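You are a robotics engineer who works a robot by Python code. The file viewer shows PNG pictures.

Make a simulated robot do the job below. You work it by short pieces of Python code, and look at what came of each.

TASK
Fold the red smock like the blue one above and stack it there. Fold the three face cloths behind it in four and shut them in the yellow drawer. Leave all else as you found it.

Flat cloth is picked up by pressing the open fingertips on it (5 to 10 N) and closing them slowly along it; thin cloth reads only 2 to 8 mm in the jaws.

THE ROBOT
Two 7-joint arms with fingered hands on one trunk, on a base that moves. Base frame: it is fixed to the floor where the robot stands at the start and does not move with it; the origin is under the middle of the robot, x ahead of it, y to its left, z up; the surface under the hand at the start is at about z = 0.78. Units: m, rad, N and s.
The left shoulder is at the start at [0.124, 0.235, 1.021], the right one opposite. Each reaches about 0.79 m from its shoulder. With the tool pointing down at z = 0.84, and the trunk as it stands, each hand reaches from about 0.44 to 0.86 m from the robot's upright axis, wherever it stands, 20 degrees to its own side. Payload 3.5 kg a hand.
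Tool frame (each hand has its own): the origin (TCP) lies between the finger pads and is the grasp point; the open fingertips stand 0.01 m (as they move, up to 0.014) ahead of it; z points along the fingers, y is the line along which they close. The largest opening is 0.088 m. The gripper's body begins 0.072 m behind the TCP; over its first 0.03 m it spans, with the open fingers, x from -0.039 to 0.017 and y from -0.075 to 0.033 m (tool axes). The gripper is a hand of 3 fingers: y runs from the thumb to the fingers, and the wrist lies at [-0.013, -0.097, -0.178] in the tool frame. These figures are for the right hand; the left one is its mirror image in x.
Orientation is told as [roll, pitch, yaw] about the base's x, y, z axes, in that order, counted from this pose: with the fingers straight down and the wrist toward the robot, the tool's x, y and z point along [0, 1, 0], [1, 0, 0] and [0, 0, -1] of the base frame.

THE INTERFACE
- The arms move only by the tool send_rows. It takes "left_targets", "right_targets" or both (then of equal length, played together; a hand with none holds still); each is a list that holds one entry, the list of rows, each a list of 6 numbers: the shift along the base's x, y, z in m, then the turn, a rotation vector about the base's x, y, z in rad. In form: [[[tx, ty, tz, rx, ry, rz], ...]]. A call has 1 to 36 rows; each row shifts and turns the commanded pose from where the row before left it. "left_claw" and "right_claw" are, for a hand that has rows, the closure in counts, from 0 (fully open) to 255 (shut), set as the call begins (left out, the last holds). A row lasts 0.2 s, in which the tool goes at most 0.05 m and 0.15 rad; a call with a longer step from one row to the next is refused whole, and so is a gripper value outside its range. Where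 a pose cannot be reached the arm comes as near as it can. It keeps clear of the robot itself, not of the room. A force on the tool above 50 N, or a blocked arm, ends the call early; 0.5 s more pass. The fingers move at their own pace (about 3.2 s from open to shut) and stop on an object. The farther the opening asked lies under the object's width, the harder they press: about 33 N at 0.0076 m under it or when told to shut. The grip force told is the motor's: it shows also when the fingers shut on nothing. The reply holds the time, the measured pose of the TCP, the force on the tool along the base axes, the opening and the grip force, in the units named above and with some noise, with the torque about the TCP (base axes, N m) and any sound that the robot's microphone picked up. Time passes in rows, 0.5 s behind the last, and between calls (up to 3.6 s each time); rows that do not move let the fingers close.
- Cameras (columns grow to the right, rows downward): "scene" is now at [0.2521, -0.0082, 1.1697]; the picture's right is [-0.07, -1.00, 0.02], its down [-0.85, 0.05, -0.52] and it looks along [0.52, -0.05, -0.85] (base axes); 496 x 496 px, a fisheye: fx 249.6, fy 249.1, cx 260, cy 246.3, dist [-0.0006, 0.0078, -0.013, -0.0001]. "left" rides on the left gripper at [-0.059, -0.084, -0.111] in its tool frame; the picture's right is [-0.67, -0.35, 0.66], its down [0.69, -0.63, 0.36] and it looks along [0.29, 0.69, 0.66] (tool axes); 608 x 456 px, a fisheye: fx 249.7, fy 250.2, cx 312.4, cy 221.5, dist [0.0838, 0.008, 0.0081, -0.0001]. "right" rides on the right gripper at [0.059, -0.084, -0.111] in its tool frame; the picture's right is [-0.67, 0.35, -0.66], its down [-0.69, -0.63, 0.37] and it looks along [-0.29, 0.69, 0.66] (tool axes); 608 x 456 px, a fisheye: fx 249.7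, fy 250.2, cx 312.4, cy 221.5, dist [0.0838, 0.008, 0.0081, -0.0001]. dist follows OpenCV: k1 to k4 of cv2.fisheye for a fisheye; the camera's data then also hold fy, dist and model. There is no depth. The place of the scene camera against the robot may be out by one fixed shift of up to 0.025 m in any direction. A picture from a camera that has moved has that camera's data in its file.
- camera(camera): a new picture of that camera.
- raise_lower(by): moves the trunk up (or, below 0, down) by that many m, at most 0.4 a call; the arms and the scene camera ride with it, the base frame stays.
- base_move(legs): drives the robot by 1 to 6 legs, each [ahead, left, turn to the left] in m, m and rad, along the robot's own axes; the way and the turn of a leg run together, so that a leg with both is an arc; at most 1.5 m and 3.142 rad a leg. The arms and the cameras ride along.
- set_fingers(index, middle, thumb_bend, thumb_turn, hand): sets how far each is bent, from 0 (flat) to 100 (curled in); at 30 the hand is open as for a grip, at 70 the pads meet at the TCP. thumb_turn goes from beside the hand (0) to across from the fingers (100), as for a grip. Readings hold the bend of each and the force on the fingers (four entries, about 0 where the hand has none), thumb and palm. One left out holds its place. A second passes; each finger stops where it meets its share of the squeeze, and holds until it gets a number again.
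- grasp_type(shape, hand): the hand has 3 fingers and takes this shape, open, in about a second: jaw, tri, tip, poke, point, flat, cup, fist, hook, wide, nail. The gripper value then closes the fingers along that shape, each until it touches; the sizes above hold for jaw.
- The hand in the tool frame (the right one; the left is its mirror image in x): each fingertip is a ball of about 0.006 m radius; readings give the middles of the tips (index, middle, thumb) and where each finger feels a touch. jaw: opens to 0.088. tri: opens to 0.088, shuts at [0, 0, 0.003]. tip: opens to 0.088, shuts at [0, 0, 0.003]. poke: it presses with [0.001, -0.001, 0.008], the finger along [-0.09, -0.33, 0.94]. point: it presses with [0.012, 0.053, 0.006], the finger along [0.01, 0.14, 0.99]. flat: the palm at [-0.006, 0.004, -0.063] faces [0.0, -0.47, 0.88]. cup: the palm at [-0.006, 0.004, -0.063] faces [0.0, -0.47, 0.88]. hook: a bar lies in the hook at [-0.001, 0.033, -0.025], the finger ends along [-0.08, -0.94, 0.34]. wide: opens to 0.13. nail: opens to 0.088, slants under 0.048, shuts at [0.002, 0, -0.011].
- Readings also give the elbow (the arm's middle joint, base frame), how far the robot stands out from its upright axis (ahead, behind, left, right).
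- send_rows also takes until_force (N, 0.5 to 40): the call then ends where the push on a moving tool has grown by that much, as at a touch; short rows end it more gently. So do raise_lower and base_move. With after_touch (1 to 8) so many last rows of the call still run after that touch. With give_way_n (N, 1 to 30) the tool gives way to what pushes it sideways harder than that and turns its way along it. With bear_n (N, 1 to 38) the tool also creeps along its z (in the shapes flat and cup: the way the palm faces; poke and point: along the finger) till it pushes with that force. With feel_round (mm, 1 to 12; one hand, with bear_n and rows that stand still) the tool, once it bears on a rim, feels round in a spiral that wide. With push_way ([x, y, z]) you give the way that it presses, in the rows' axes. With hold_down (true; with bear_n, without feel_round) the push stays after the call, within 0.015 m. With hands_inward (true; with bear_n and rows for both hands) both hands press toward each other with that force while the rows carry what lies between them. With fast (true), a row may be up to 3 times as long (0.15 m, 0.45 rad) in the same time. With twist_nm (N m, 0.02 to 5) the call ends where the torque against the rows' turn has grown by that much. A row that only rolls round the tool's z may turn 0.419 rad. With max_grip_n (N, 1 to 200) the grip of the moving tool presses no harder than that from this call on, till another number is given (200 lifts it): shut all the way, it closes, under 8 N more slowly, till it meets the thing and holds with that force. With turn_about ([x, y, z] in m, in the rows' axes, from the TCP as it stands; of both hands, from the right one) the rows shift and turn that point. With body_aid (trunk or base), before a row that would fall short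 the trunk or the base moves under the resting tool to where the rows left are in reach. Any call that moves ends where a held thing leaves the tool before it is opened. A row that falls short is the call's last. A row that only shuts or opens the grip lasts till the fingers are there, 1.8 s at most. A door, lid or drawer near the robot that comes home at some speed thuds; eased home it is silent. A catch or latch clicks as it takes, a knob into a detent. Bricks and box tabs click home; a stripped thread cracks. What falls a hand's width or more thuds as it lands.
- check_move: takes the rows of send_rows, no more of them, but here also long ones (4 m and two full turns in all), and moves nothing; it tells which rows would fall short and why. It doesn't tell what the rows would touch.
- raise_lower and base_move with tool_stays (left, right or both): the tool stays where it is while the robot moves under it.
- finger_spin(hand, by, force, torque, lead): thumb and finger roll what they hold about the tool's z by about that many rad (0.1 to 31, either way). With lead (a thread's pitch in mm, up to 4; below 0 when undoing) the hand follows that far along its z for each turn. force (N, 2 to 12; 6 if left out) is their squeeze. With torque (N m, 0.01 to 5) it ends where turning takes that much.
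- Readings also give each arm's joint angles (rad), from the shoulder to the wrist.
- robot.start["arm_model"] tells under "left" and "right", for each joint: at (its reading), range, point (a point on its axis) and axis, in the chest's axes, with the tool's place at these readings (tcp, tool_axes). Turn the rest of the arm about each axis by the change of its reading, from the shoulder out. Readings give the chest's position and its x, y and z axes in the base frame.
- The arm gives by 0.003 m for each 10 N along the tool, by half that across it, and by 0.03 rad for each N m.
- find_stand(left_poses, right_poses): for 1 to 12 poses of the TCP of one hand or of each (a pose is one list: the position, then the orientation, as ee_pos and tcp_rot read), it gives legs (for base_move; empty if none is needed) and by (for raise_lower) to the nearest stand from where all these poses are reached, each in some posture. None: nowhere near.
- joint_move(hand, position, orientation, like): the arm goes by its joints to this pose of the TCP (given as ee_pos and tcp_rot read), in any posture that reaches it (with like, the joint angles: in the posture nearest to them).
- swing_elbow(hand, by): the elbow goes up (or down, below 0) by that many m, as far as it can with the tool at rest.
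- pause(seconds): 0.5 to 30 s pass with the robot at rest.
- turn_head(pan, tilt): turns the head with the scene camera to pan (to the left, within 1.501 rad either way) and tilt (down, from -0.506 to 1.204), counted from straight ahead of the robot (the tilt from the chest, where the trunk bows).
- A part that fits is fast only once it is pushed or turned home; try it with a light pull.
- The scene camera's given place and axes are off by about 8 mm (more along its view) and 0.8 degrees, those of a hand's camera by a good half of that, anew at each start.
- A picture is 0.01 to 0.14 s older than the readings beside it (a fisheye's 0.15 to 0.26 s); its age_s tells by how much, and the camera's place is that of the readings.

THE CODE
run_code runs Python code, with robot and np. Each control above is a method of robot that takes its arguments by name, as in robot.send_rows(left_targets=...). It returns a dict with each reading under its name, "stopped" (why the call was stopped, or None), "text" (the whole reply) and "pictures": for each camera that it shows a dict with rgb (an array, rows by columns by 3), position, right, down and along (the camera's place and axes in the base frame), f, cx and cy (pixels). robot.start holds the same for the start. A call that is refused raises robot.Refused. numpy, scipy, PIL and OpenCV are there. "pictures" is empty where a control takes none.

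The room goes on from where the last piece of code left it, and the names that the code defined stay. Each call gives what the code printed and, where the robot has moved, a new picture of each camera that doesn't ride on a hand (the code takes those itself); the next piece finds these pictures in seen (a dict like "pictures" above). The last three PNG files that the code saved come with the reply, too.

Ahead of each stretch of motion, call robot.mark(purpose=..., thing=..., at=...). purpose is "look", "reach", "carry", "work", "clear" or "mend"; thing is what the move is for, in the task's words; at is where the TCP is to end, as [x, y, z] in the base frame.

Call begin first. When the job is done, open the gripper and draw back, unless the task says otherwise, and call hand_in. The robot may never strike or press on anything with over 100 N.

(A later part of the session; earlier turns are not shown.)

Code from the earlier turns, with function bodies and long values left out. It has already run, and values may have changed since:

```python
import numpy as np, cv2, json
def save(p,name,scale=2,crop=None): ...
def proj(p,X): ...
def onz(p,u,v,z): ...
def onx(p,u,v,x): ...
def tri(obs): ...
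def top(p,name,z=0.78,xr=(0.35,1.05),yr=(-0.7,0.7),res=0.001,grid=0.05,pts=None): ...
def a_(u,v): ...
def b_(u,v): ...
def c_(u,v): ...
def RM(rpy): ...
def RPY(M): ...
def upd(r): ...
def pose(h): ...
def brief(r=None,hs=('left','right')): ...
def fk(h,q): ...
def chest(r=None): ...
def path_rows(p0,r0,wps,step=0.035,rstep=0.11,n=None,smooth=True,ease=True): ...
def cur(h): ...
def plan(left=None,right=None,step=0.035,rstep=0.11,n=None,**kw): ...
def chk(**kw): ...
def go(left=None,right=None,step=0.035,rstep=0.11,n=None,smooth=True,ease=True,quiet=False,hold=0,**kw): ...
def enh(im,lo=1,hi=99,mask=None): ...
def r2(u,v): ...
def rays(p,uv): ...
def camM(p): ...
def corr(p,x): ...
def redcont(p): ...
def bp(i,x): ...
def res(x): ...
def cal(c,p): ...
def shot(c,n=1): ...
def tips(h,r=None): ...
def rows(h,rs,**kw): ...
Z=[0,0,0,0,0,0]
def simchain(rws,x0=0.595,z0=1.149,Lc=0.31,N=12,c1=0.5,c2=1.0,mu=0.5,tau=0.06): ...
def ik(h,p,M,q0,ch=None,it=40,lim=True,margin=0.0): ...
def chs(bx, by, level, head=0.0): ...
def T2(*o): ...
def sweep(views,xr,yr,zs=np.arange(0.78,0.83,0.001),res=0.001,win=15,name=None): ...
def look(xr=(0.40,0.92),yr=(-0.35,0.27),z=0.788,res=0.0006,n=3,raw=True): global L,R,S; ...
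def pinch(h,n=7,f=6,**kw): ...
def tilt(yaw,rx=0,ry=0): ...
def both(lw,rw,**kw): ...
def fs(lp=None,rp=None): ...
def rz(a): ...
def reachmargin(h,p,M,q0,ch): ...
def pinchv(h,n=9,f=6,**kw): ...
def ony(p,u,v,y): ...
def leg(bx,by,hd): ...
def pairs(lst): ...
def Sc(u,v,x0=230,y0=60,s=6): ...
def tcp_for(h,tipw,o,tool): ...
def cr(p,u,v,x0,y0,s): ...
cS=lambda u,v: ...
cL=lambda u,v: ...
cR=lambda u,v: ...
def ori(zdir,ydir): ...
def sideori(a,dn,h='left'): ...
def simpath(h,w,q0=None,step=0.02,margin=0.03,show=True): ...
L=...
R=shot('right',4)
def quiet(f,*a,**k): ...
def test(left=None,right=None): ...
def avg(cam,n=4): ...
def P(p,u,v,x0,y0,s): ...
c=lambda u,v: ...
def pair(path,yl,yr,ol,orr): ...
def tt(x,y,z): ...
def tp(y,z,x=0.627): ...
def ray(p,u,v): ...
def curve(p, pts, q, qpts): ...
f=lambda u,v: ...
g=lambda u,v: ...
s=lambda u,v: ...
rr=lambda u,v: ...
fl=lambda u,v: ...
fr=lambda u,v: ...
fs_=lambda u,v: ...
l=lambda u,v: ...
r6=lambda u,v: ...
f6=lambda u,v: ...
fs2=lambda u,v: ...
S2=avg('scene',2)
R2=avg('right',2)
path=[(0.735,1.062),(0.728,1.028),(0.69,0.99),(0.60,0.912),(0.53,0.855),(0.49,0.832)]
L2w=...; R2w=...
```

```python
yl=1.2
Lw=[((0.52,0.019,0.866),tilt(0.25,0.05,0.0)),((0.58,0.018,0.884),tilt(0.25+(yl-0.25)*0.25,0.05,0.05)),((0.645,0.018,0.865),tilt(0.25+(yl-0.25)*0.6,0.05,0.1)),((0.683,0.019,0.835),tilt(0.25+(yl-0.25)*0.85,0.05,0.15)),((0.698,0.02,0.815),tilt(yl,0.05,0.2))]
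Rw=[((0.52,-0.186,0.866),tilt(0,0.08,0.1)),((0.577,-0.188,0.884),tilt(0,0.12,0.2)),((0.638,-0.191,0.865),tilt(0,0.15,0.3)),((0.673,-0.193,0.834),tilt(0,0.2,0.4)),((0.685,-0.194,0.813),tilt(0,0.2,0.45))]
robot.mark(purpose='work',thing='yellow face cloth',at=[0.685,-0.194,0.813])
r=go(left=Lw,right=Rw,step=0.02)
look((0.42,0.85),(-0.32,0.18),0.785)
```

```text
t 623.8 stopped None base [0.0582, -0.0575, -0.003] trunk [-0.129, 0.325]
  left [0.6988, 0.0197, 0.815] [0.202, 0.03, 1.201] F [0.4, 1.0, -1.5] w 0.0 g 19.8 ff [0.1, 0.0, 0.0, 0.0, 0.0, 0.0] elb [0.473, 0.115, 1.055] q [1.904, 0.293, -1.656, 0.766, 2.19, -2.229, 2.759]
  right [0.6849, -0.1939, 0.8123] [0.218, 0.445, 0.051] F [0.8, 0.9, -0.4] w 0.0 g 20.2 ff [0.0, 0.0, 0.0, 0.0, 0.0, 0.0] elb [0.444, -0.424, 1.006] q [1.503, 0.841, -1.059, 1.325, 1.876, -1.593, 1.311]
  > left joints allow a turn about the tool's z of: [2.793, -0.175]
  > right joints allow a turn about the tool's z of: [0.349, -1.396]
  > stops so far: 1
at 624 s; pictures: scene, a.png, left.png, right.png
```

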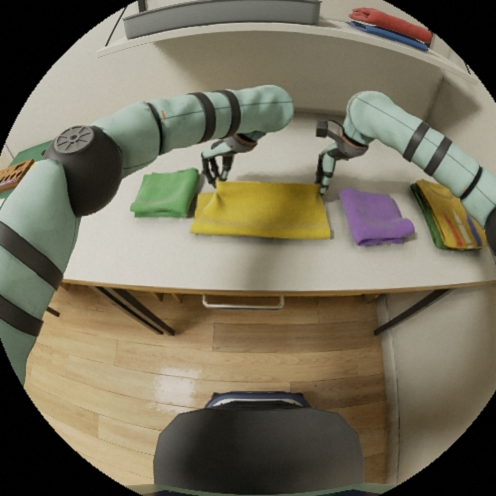

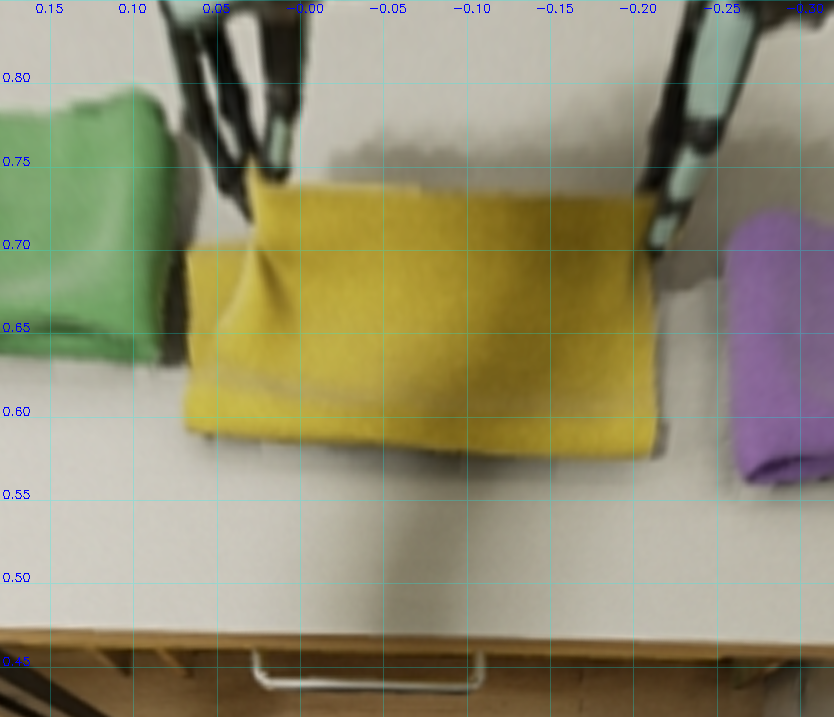

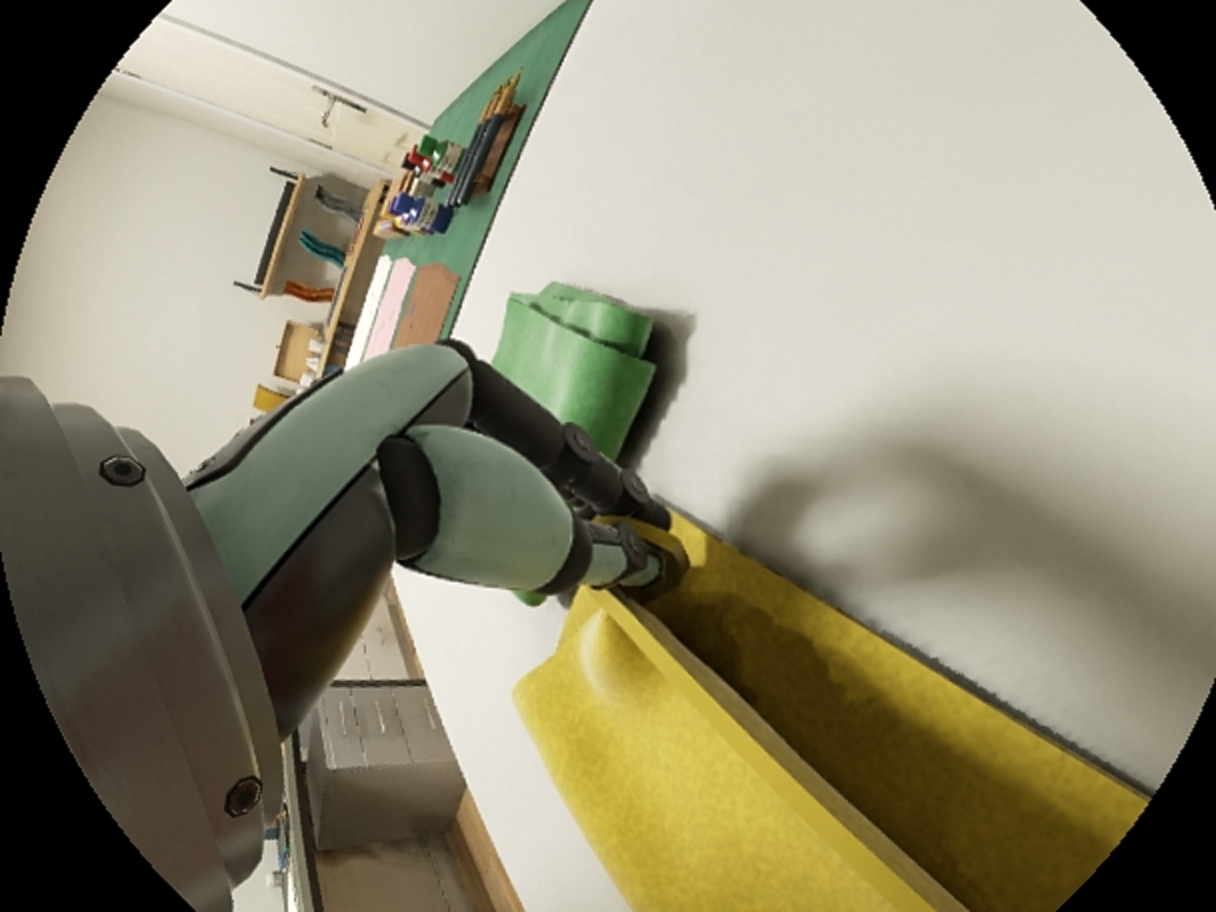

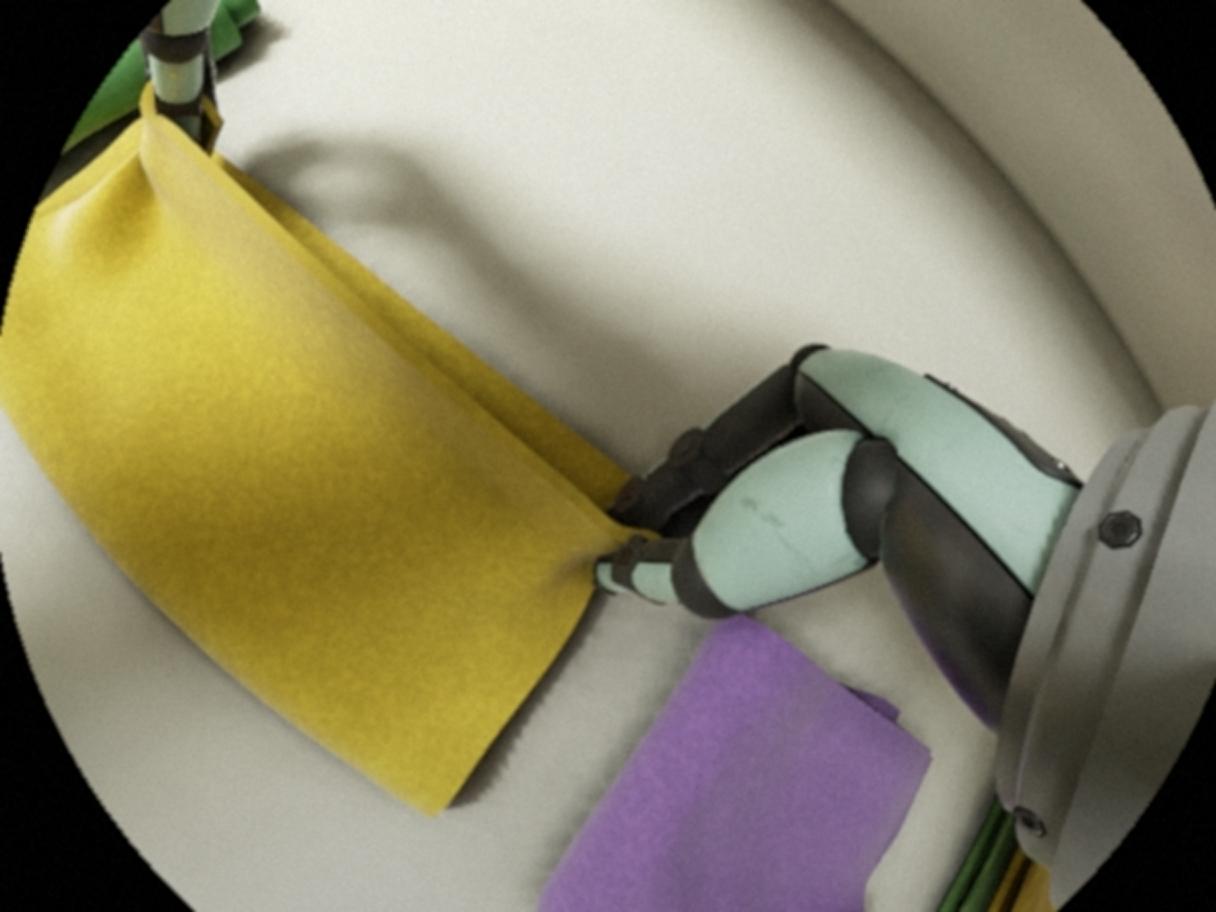

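```python
r=go(left=[((0.676,0.02,0.808),None)],right=[((0.685,-0.194,0.805),None)],step=0.008)
look((0.5,0.8),(-0.25,0.12),0.785,res=0.0004)
```

```text
t 625.0 stopped None base [0.0582, -0.0575, -0.003] trunk [-0.129, 0.325]
  left [0.6762, 0.0197, 0.808] [0.201, 0.028, 1.199] F [1.3, 0.0, -0.9] w 0.0 g 19.8 ff [0.0, 0.0, 0.0, 0.1, 0.0, 0.0] elb [0.476, 0.136, 1.064] q [1.915, 0.37, -1.686, 0.972, 2.234, -2.225, 2.892]
  right [0.6849, -0.1939, 0.8052] [0.216, 0.445, 0.049] F [1.3, 0.6, 0.8] w 0.0 g 20.1 ff [0.1, 0.1, 0.0, 0.0, 0.0, 0.0] elb [0.444, -0.424, 1.002] q [1.492, 0.836, -1.059, 1.323, 1.861, -1.58, 1.306]
  > left joints allow a turn about the tool's z of: [3.142, -0.349]
  > right joints allow a turn about the tool's z of: [0.349, -1.396]
  > stops so far: 1
at 625 s; pictures: scene, a.png, left.png, right.png
```

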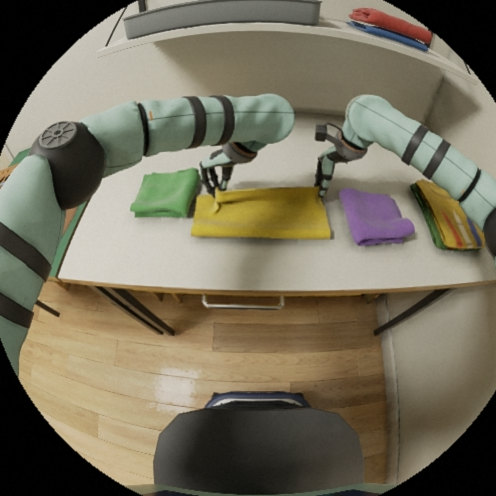

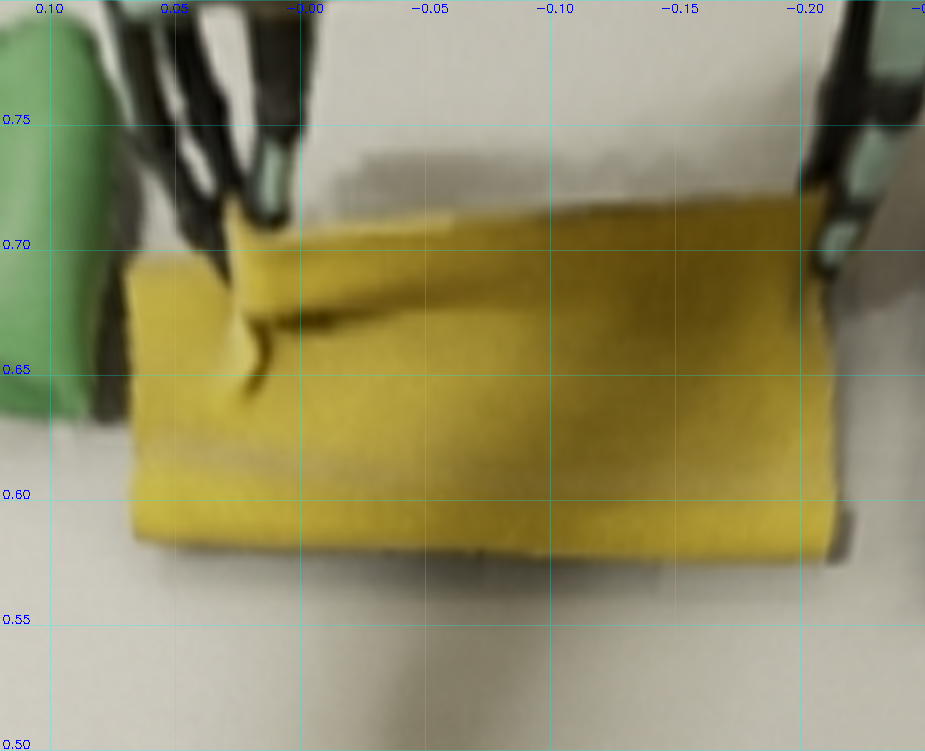

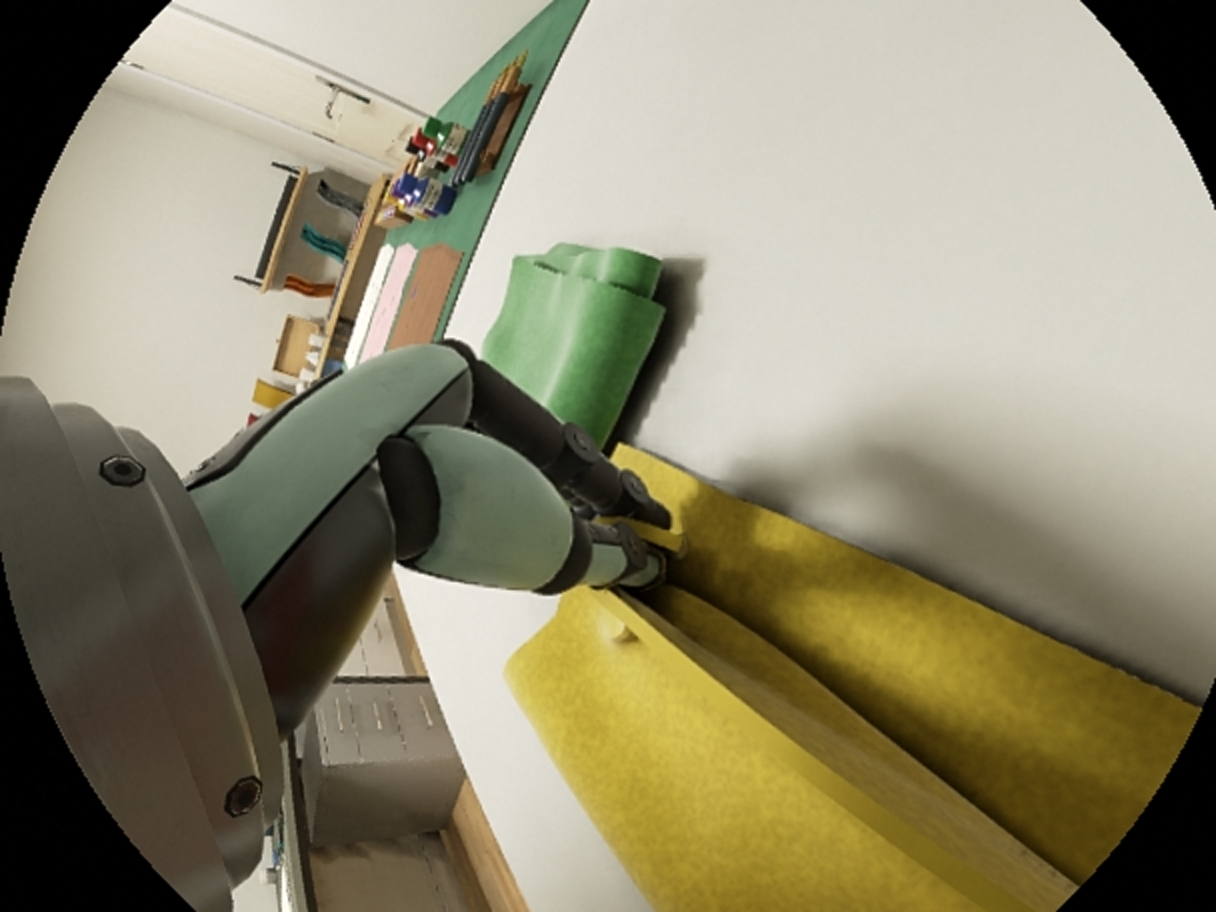

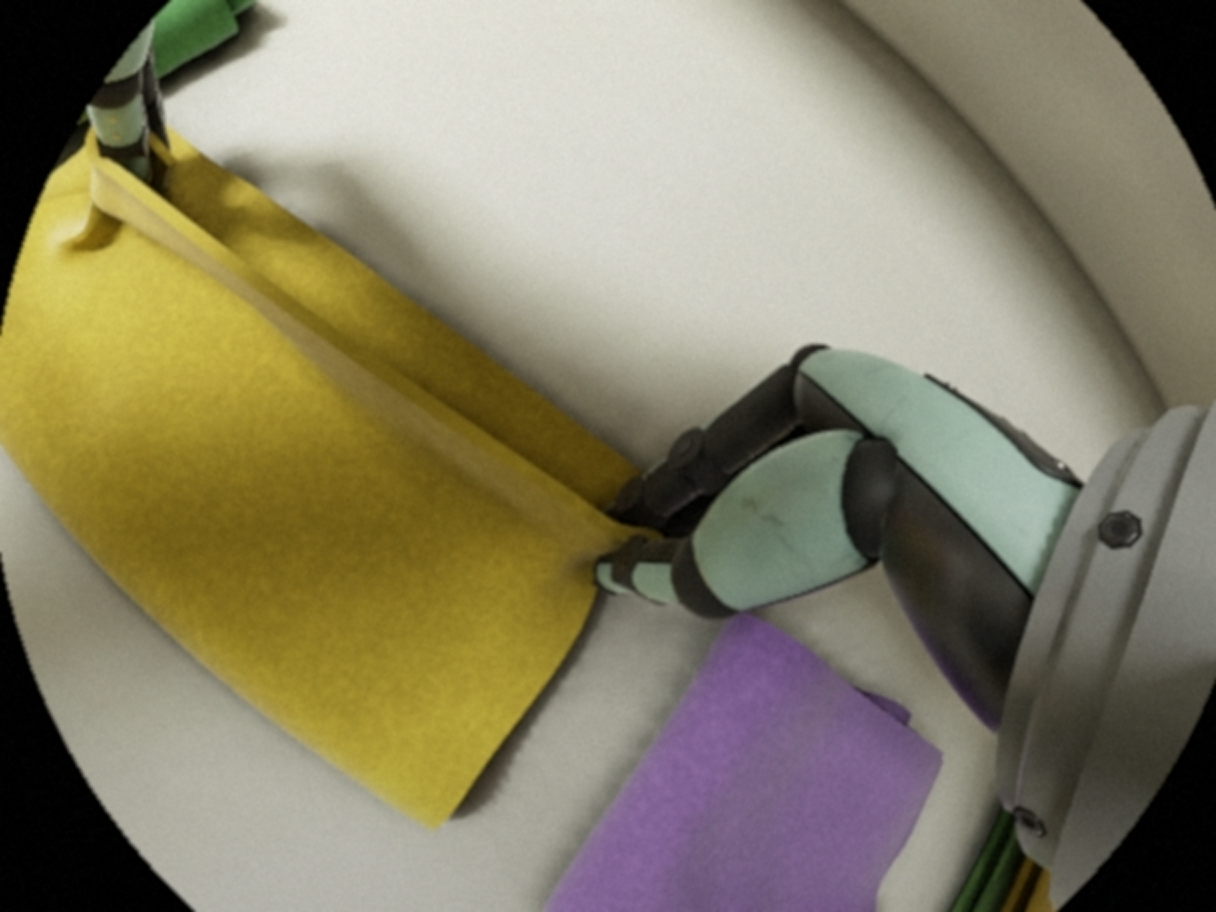

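```python
robot.mark(purpose='mend',thing='yellow face cloth',at=[0.56,-0.19,0.885])
Lw=[((0.66,0.019,0.84),tilt(1.0,0.05,0.15)),((0.61,0.018,0.87),tilt(0.75,0.05,0.1)),((0.545,0.018,0.872),tilt(0.5,0.05,0.0))]
Rw=[((0.672,-0.193,0.838),tilt(0,0.2,0.35)),((0.62,-0.191,0.875),tilt(0,0.15,0.25)),((0.555,-0.19,0.888),tilt(0,0.1,0.15))]
r=go(left=Lw,right=Rw,step=0.018)
look((0.5,0.8),(-0.25,0.12),0.785,res=0.0004)
```

```text
t 627.7 stopped None base [0.0582, -0.0575, -0.003] trunk [-0.129, 0.325]
  left [0.5435, 0.0184, 0.8727] [0.044, -0.028, 0.497] F [0.3, -2.6, -1.7] w 0.0 g 20.4 ff [0.0, 0.0, 0.0, 0.0, 0.0, 0.1] elb [0.458, 0.25, 1.131] q [2.014, 0.801, -1.573, 2.126, 1.941, -2.143, 2.978]
  right [0.5552, -0.1897, 0.8881] [0.101, 0.148, 0.009] F [1.5, 2.5, -1.3] w 0.0 g 19.7 ff [0.0, 0.0, 0.0, 0.0, 0.0, 0.0] elb [0.399, -0.495, 1.064] q [1.574, 1.175, -1.08, 2.203, 1.71, -1.728, 1.965]
  > left joints allow a turn about the tool's z of: [3.142, -0.873]
  > right joints allow a turn about the tool's z of: [1.571, -2.094]
  > stops so far: 1
at 628 s; pictures: scene, a.png, left.png, right.png
```

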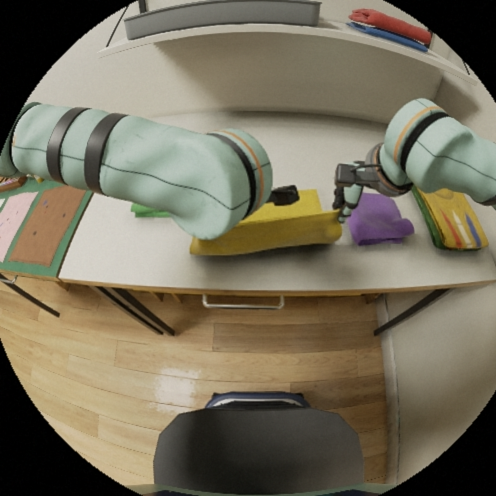

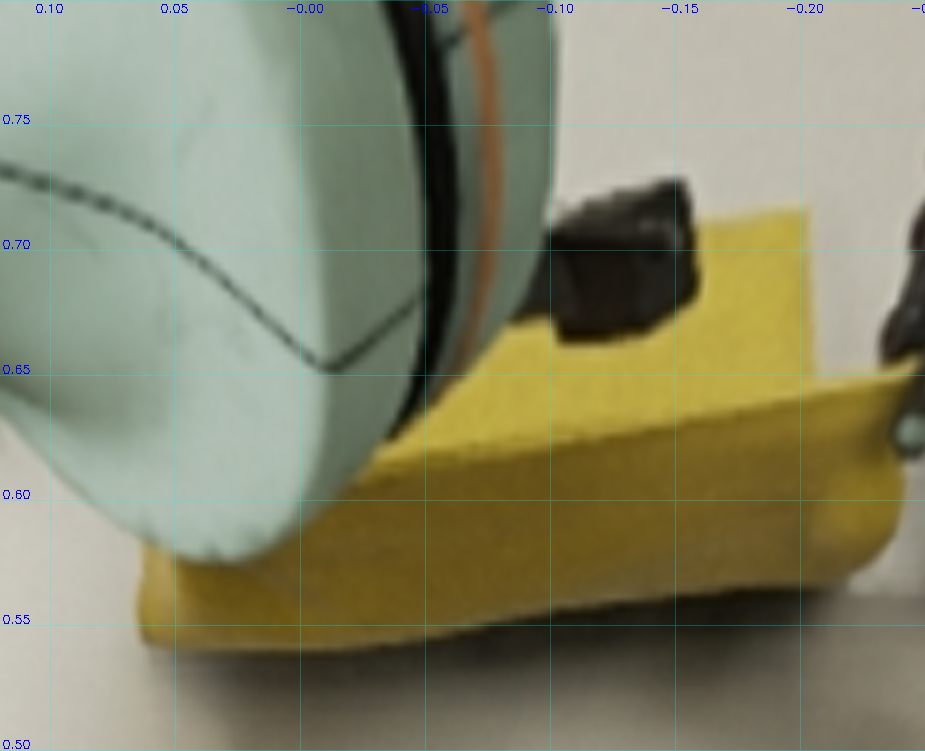

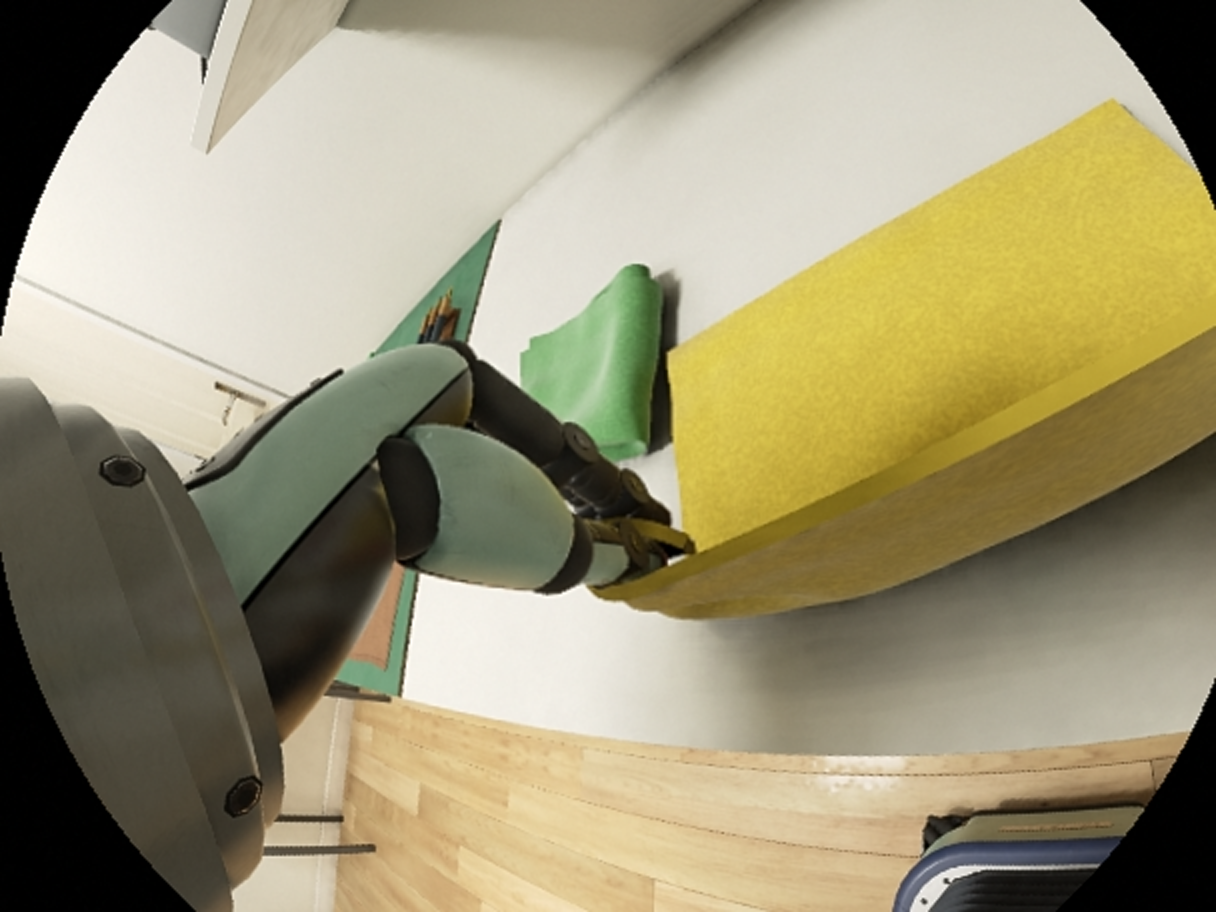

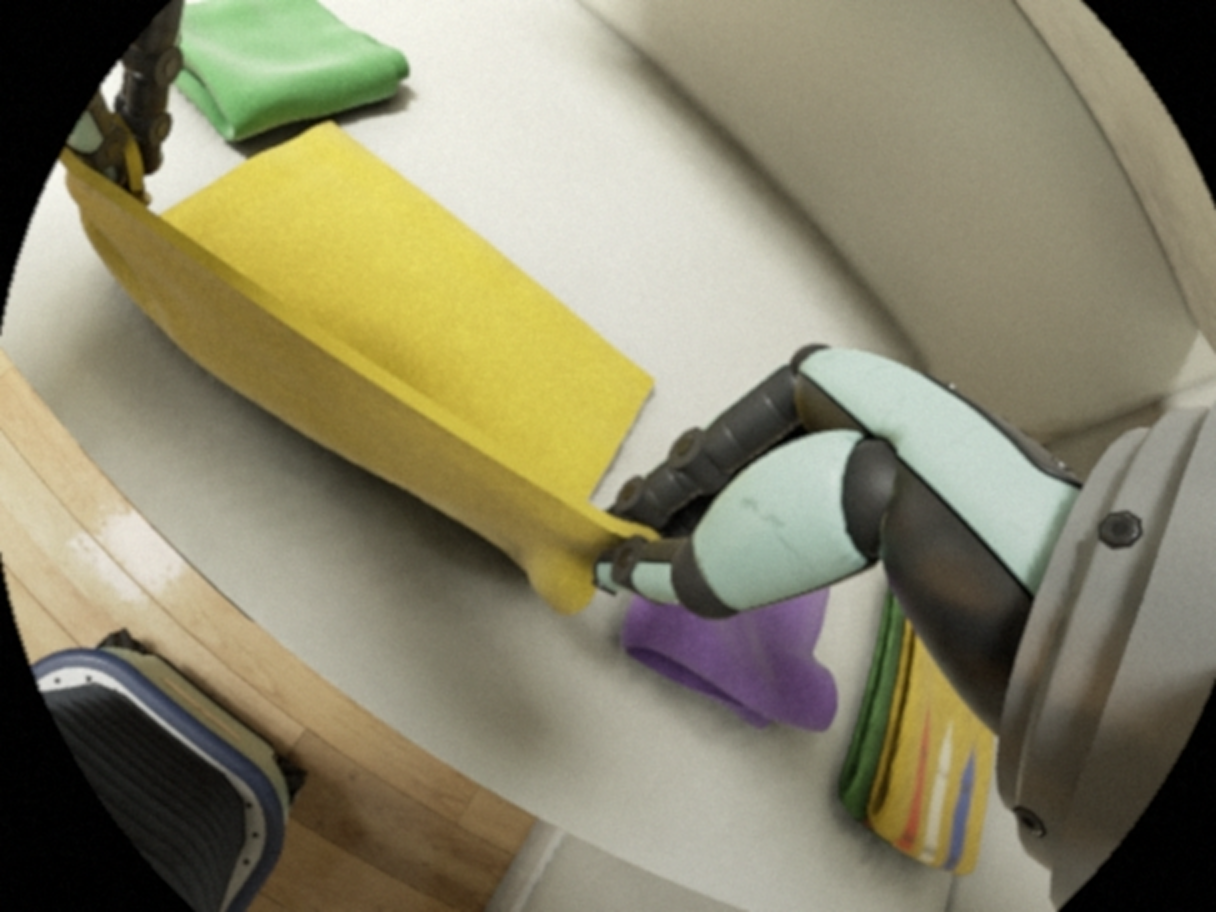

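```python
FL=(onz(L,667/2,353/2,0.786)+onz(R,332/2,121/2,0.786))/2; FR=(onz(L,1114/2,98/2,0.786)+onz(R,655/2,382/2,0.786))/2
print(FL,FR,onz(L,667/2,353/2,0.786),onz(R,655/2,382/2,0.786))
xl=FL[0]-0.03; xr=FR[0]-0.03; yL=FL[1]-0.048; yR=FR[1]+0.012
Lw=[((xl-0.07,yL,0.868),tilt(0.75,0.05,0.1)),((xl-0.025,yL,0.845),tilt(1.0,0.05,0.15)),((xl,yL,0.812),tilt(1.2,0.05,0.2))]
Rw=[((xr-0.075,yR,0.876),tilt(0,0.15,0.25)),((xr-0.025,yR,0.845),tilt(0,0.2,0.38)),((xr,yR,0.808),tilt(0,0.2,0.45))]
print(np.linalg.norm(np.subtract(Lw[-1][0],Rw[-1][0])))
robot.mark(purpose='mend',thing='yellow face cloth',at=[xr,yR,0.808])
r=go(left=Lw,right=Rw,step=0.018)
look((0.5,0.8),(-0.25,0.12),0.785,res=0.0004)
```

```text
[0.69611547 0.07010546 0.786     ] [ 0.71499525 -0.20458468  0.786     ] [0.69682088 0.0705095  0.786     ] [ 0.71309014 -0.20347865  0.786     ]
0.21555579636729455
t 630.1 stopped None base [0.0582, -0.0575, -0.003] trunk [-0.129, 0.325]
  left [0.6671, 0.0218, 0.811] [0.209, 0.031, 1.206] F [0.6, -0.9, -0.8] w 0.0 g 20.0 ff [0.0, 0.0, 0.0, 0.0, 0.1, 0.1] elb [0.476, 0.142, 1.072] q [1.934, 0.396, -1.71, 1.033, 2.276, -2.224, 2.925]
  right [0.6844, -0.1932, 0.8075] [0.217, 0.45, 0.051] F [-1.2, 0.8, 0.4] w 0.0 g 19.8 ff [0.0, 0.1, 0.0, 0.0, 0.1, 0.0] elb [0.444, -0.423, 1.003] q [1.492, 0.833, -1.054, 1.319, 1.866, -1.593, 1.309]
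  > left joints allow a turn about the tool's z of: [3.142, -0.349]
  > right joints allow a turn about the tool's z of: [1.396, -1.396]
  > stops so far: 1
at 630 s; pictures: scene, a.png, left.png, right.png
```

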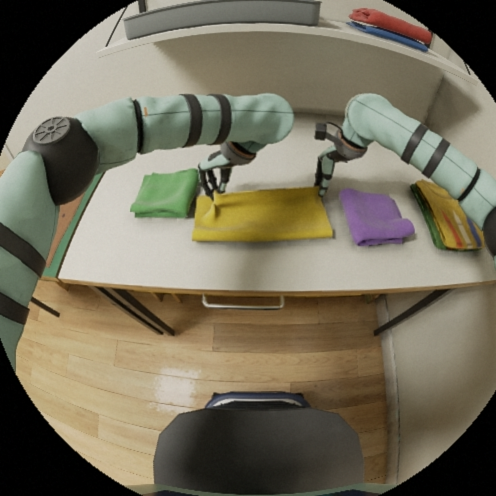

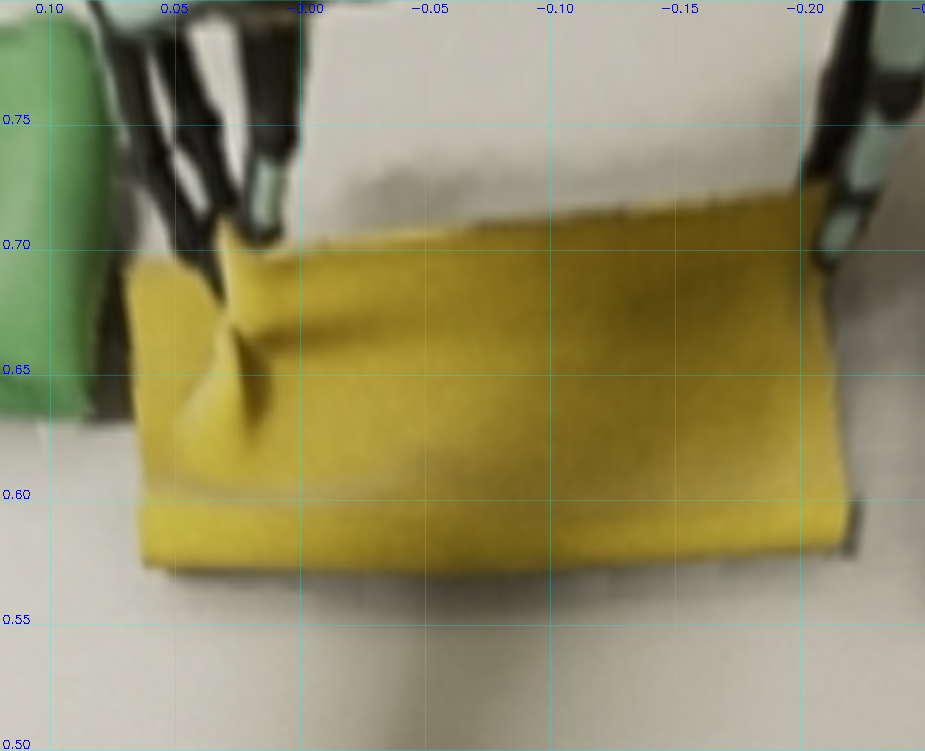

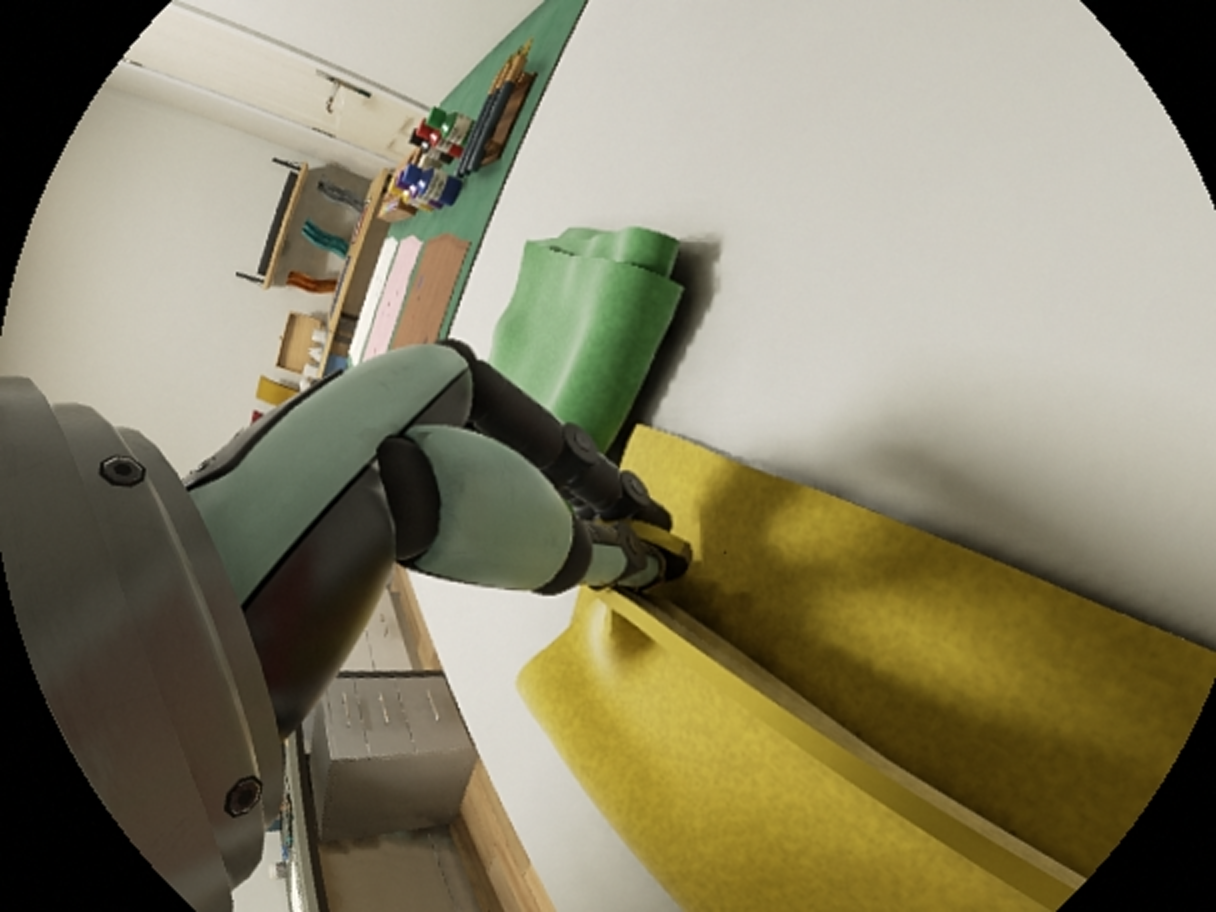

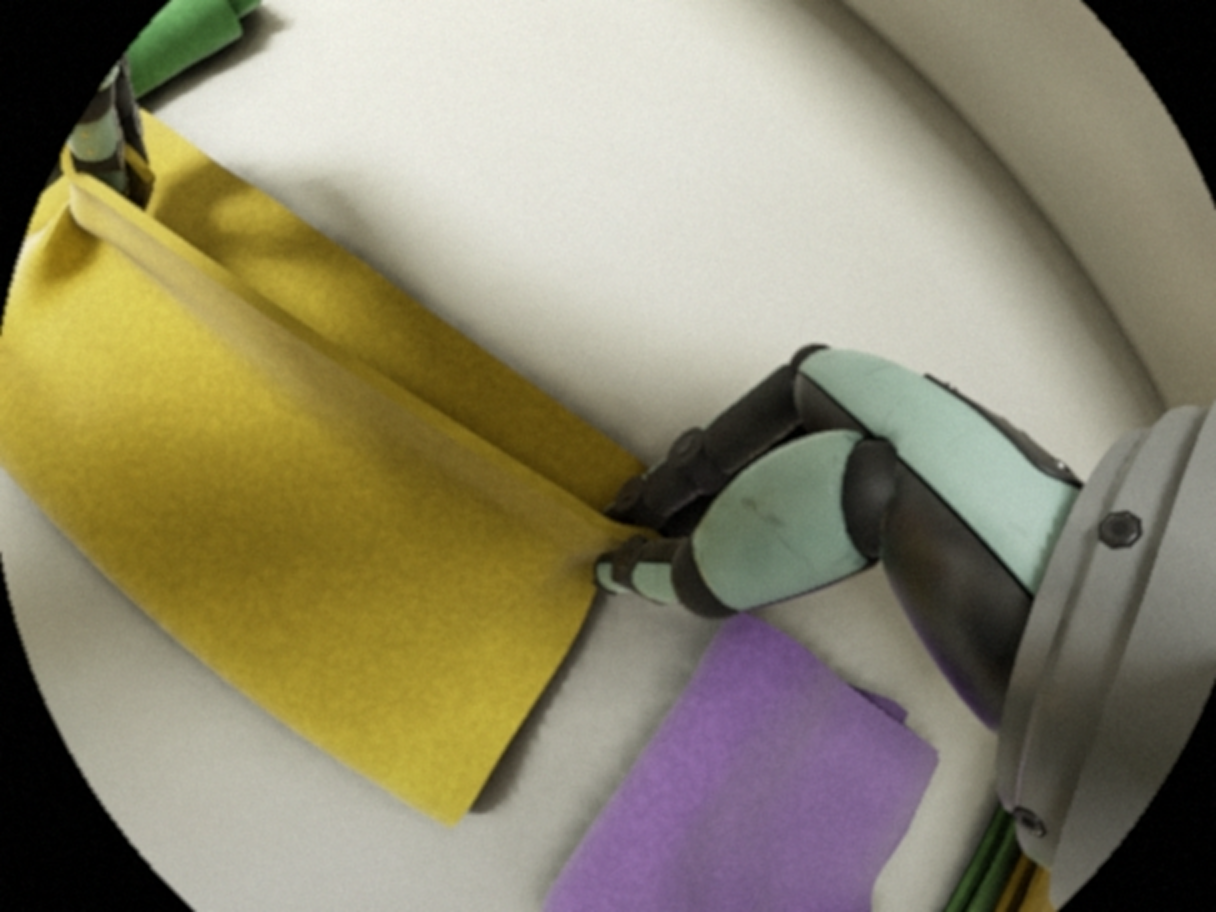

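```python
robot.mark(purpose='clear',thing='yellow face cloth',at=[0.70,0.06,0.865])
r=rows('both',[Z]*4,left_claw=125,right_claw=150,max_grip_n=200)
r=go(left=[((0.68,0.035,0.828),None),((0.695,0.06,0.865),tilt(0.8,0,0.1))],right=[((0.697,-0.2,0.818),None),((0.70,-0.225,0.865),tilt(0.1,0.1,0.2))],step=0.013)
look((0.5,0.8),(-0.25,0.12),0.785,res=0.0004)
```

```text
t 632.2 stopped None base [0.0582, -0.0575, -0.003] trunk [-0.129, 0.325]
  left [0.6675, 0.0219, 0.8113] [0.208, 0.03, 1.206] F [-0.2, -0.3, -0.1] w 0.0452 g 0.0 ff [0.0, 0.0, 0.0, 0.1, 0.0, 0.1] elb [0.476, 0.142, 1.072] q [1.934, 0.396, -1.71, 1.033, 2.272, -2.222, 2.925]
  right [0.6848, -0.1931, 0.8076] [0.216, 0.448, 0.051] F [-1.4, -0.6, 1.1] w 0.0356 g 0.1 ff [0.1, 0.0, 0.0, 0.1, 0.1, 0.0] elb [0.444, -0.422, 1.003] q [1.492, 0.831, -1.054, 1.318, 1.864, -1.593, 1.307]
  > left_mean force: [-0.22, -0.56, -0.11]
  > right_mean force: [-1.33, -0.27, 0.97]
  > left joints allow a turn about the tool's z of: [3.142, -0.349]
  > right joints allow a turn about the tool's z of: [1.396, -1.396]
  > stops so far: 1
t 634.1 stopped None base [0.0582, -0.0575, -0.003] trunk [-0.129, 0.325]
  left [0.6949, 0.0604, 0.8664] [0.073, 0.065, 0.806] F [-0.5, 1.4, -1.5] w 0.0452 g 0.0 ff [0.0, 0.0, 0.1, 0.1, 0.0, 0.0] elb [0.469, 0.234, 1.093] q [1.904, 0.712, -1.508, 1.396, 1.899, -2.037, 2.548]
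  right [0.6998, -0.2253, 0.8654] [0.117, 0.192, 0.105] F [0.3, 1.6, -0.9] w 0.0356 g 0.0 ff [0.0, 0.0, 0.1, 0.0, 0.0, 0.0] elb [0.427, -0.458, 1.026] q [1.511, 0.983, -0.998, 1.527, 1.696, -1.539, 1.262]
  > left joints allow a turn about the tool's z of: [2.793, -0.873]
  > right joints allow a turn about the tool's z of: [1.745, -1.571]
  > stops so far: 1
at 634 s; pictures: scene, a.png, left.png, right.png
```

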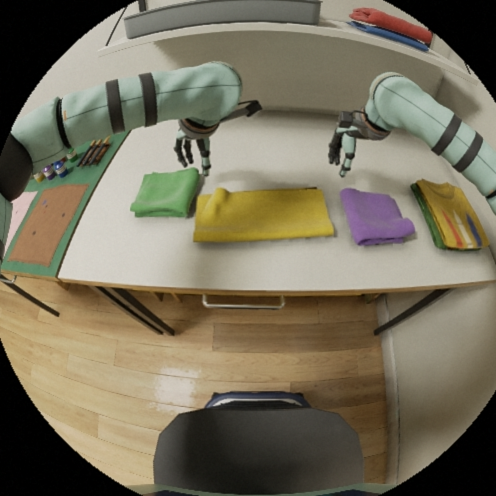

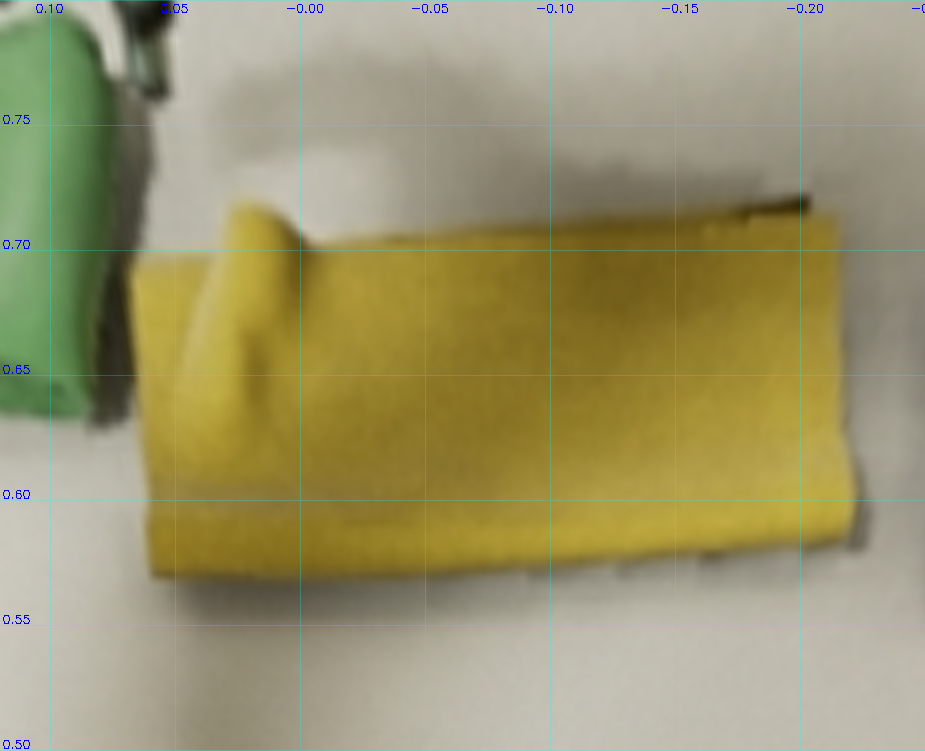

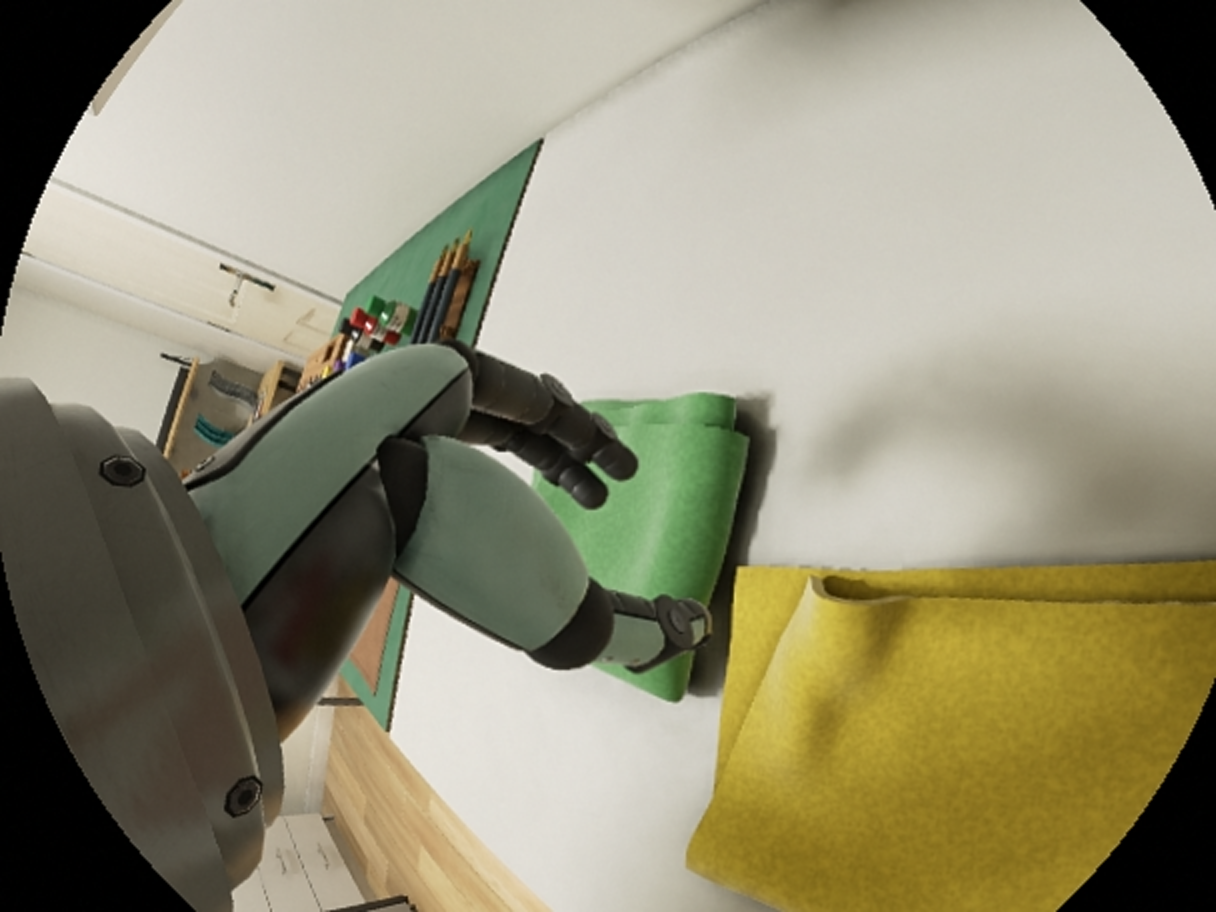

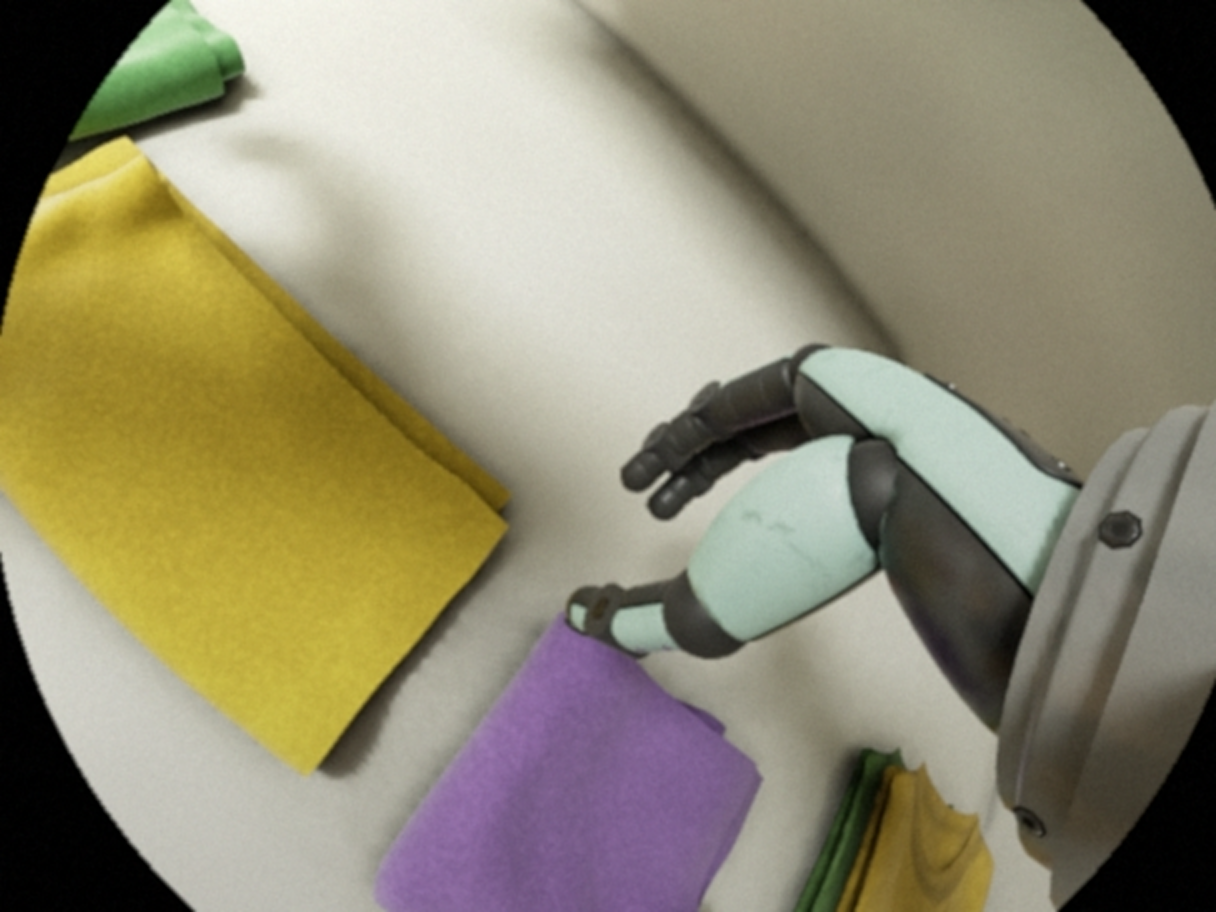

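```python
S2=avg('scene',6); L2=avg('left',3); R2=avg('right',4); save(S2,'a.png',16,(185,175,245,235)); save(L2,'left.png',8,(350,270,470,400)); save(R2,'right.png',10,(10,55,110,135))
```

```text
at 634 s; pictures: a.png, left.png, right.png
```

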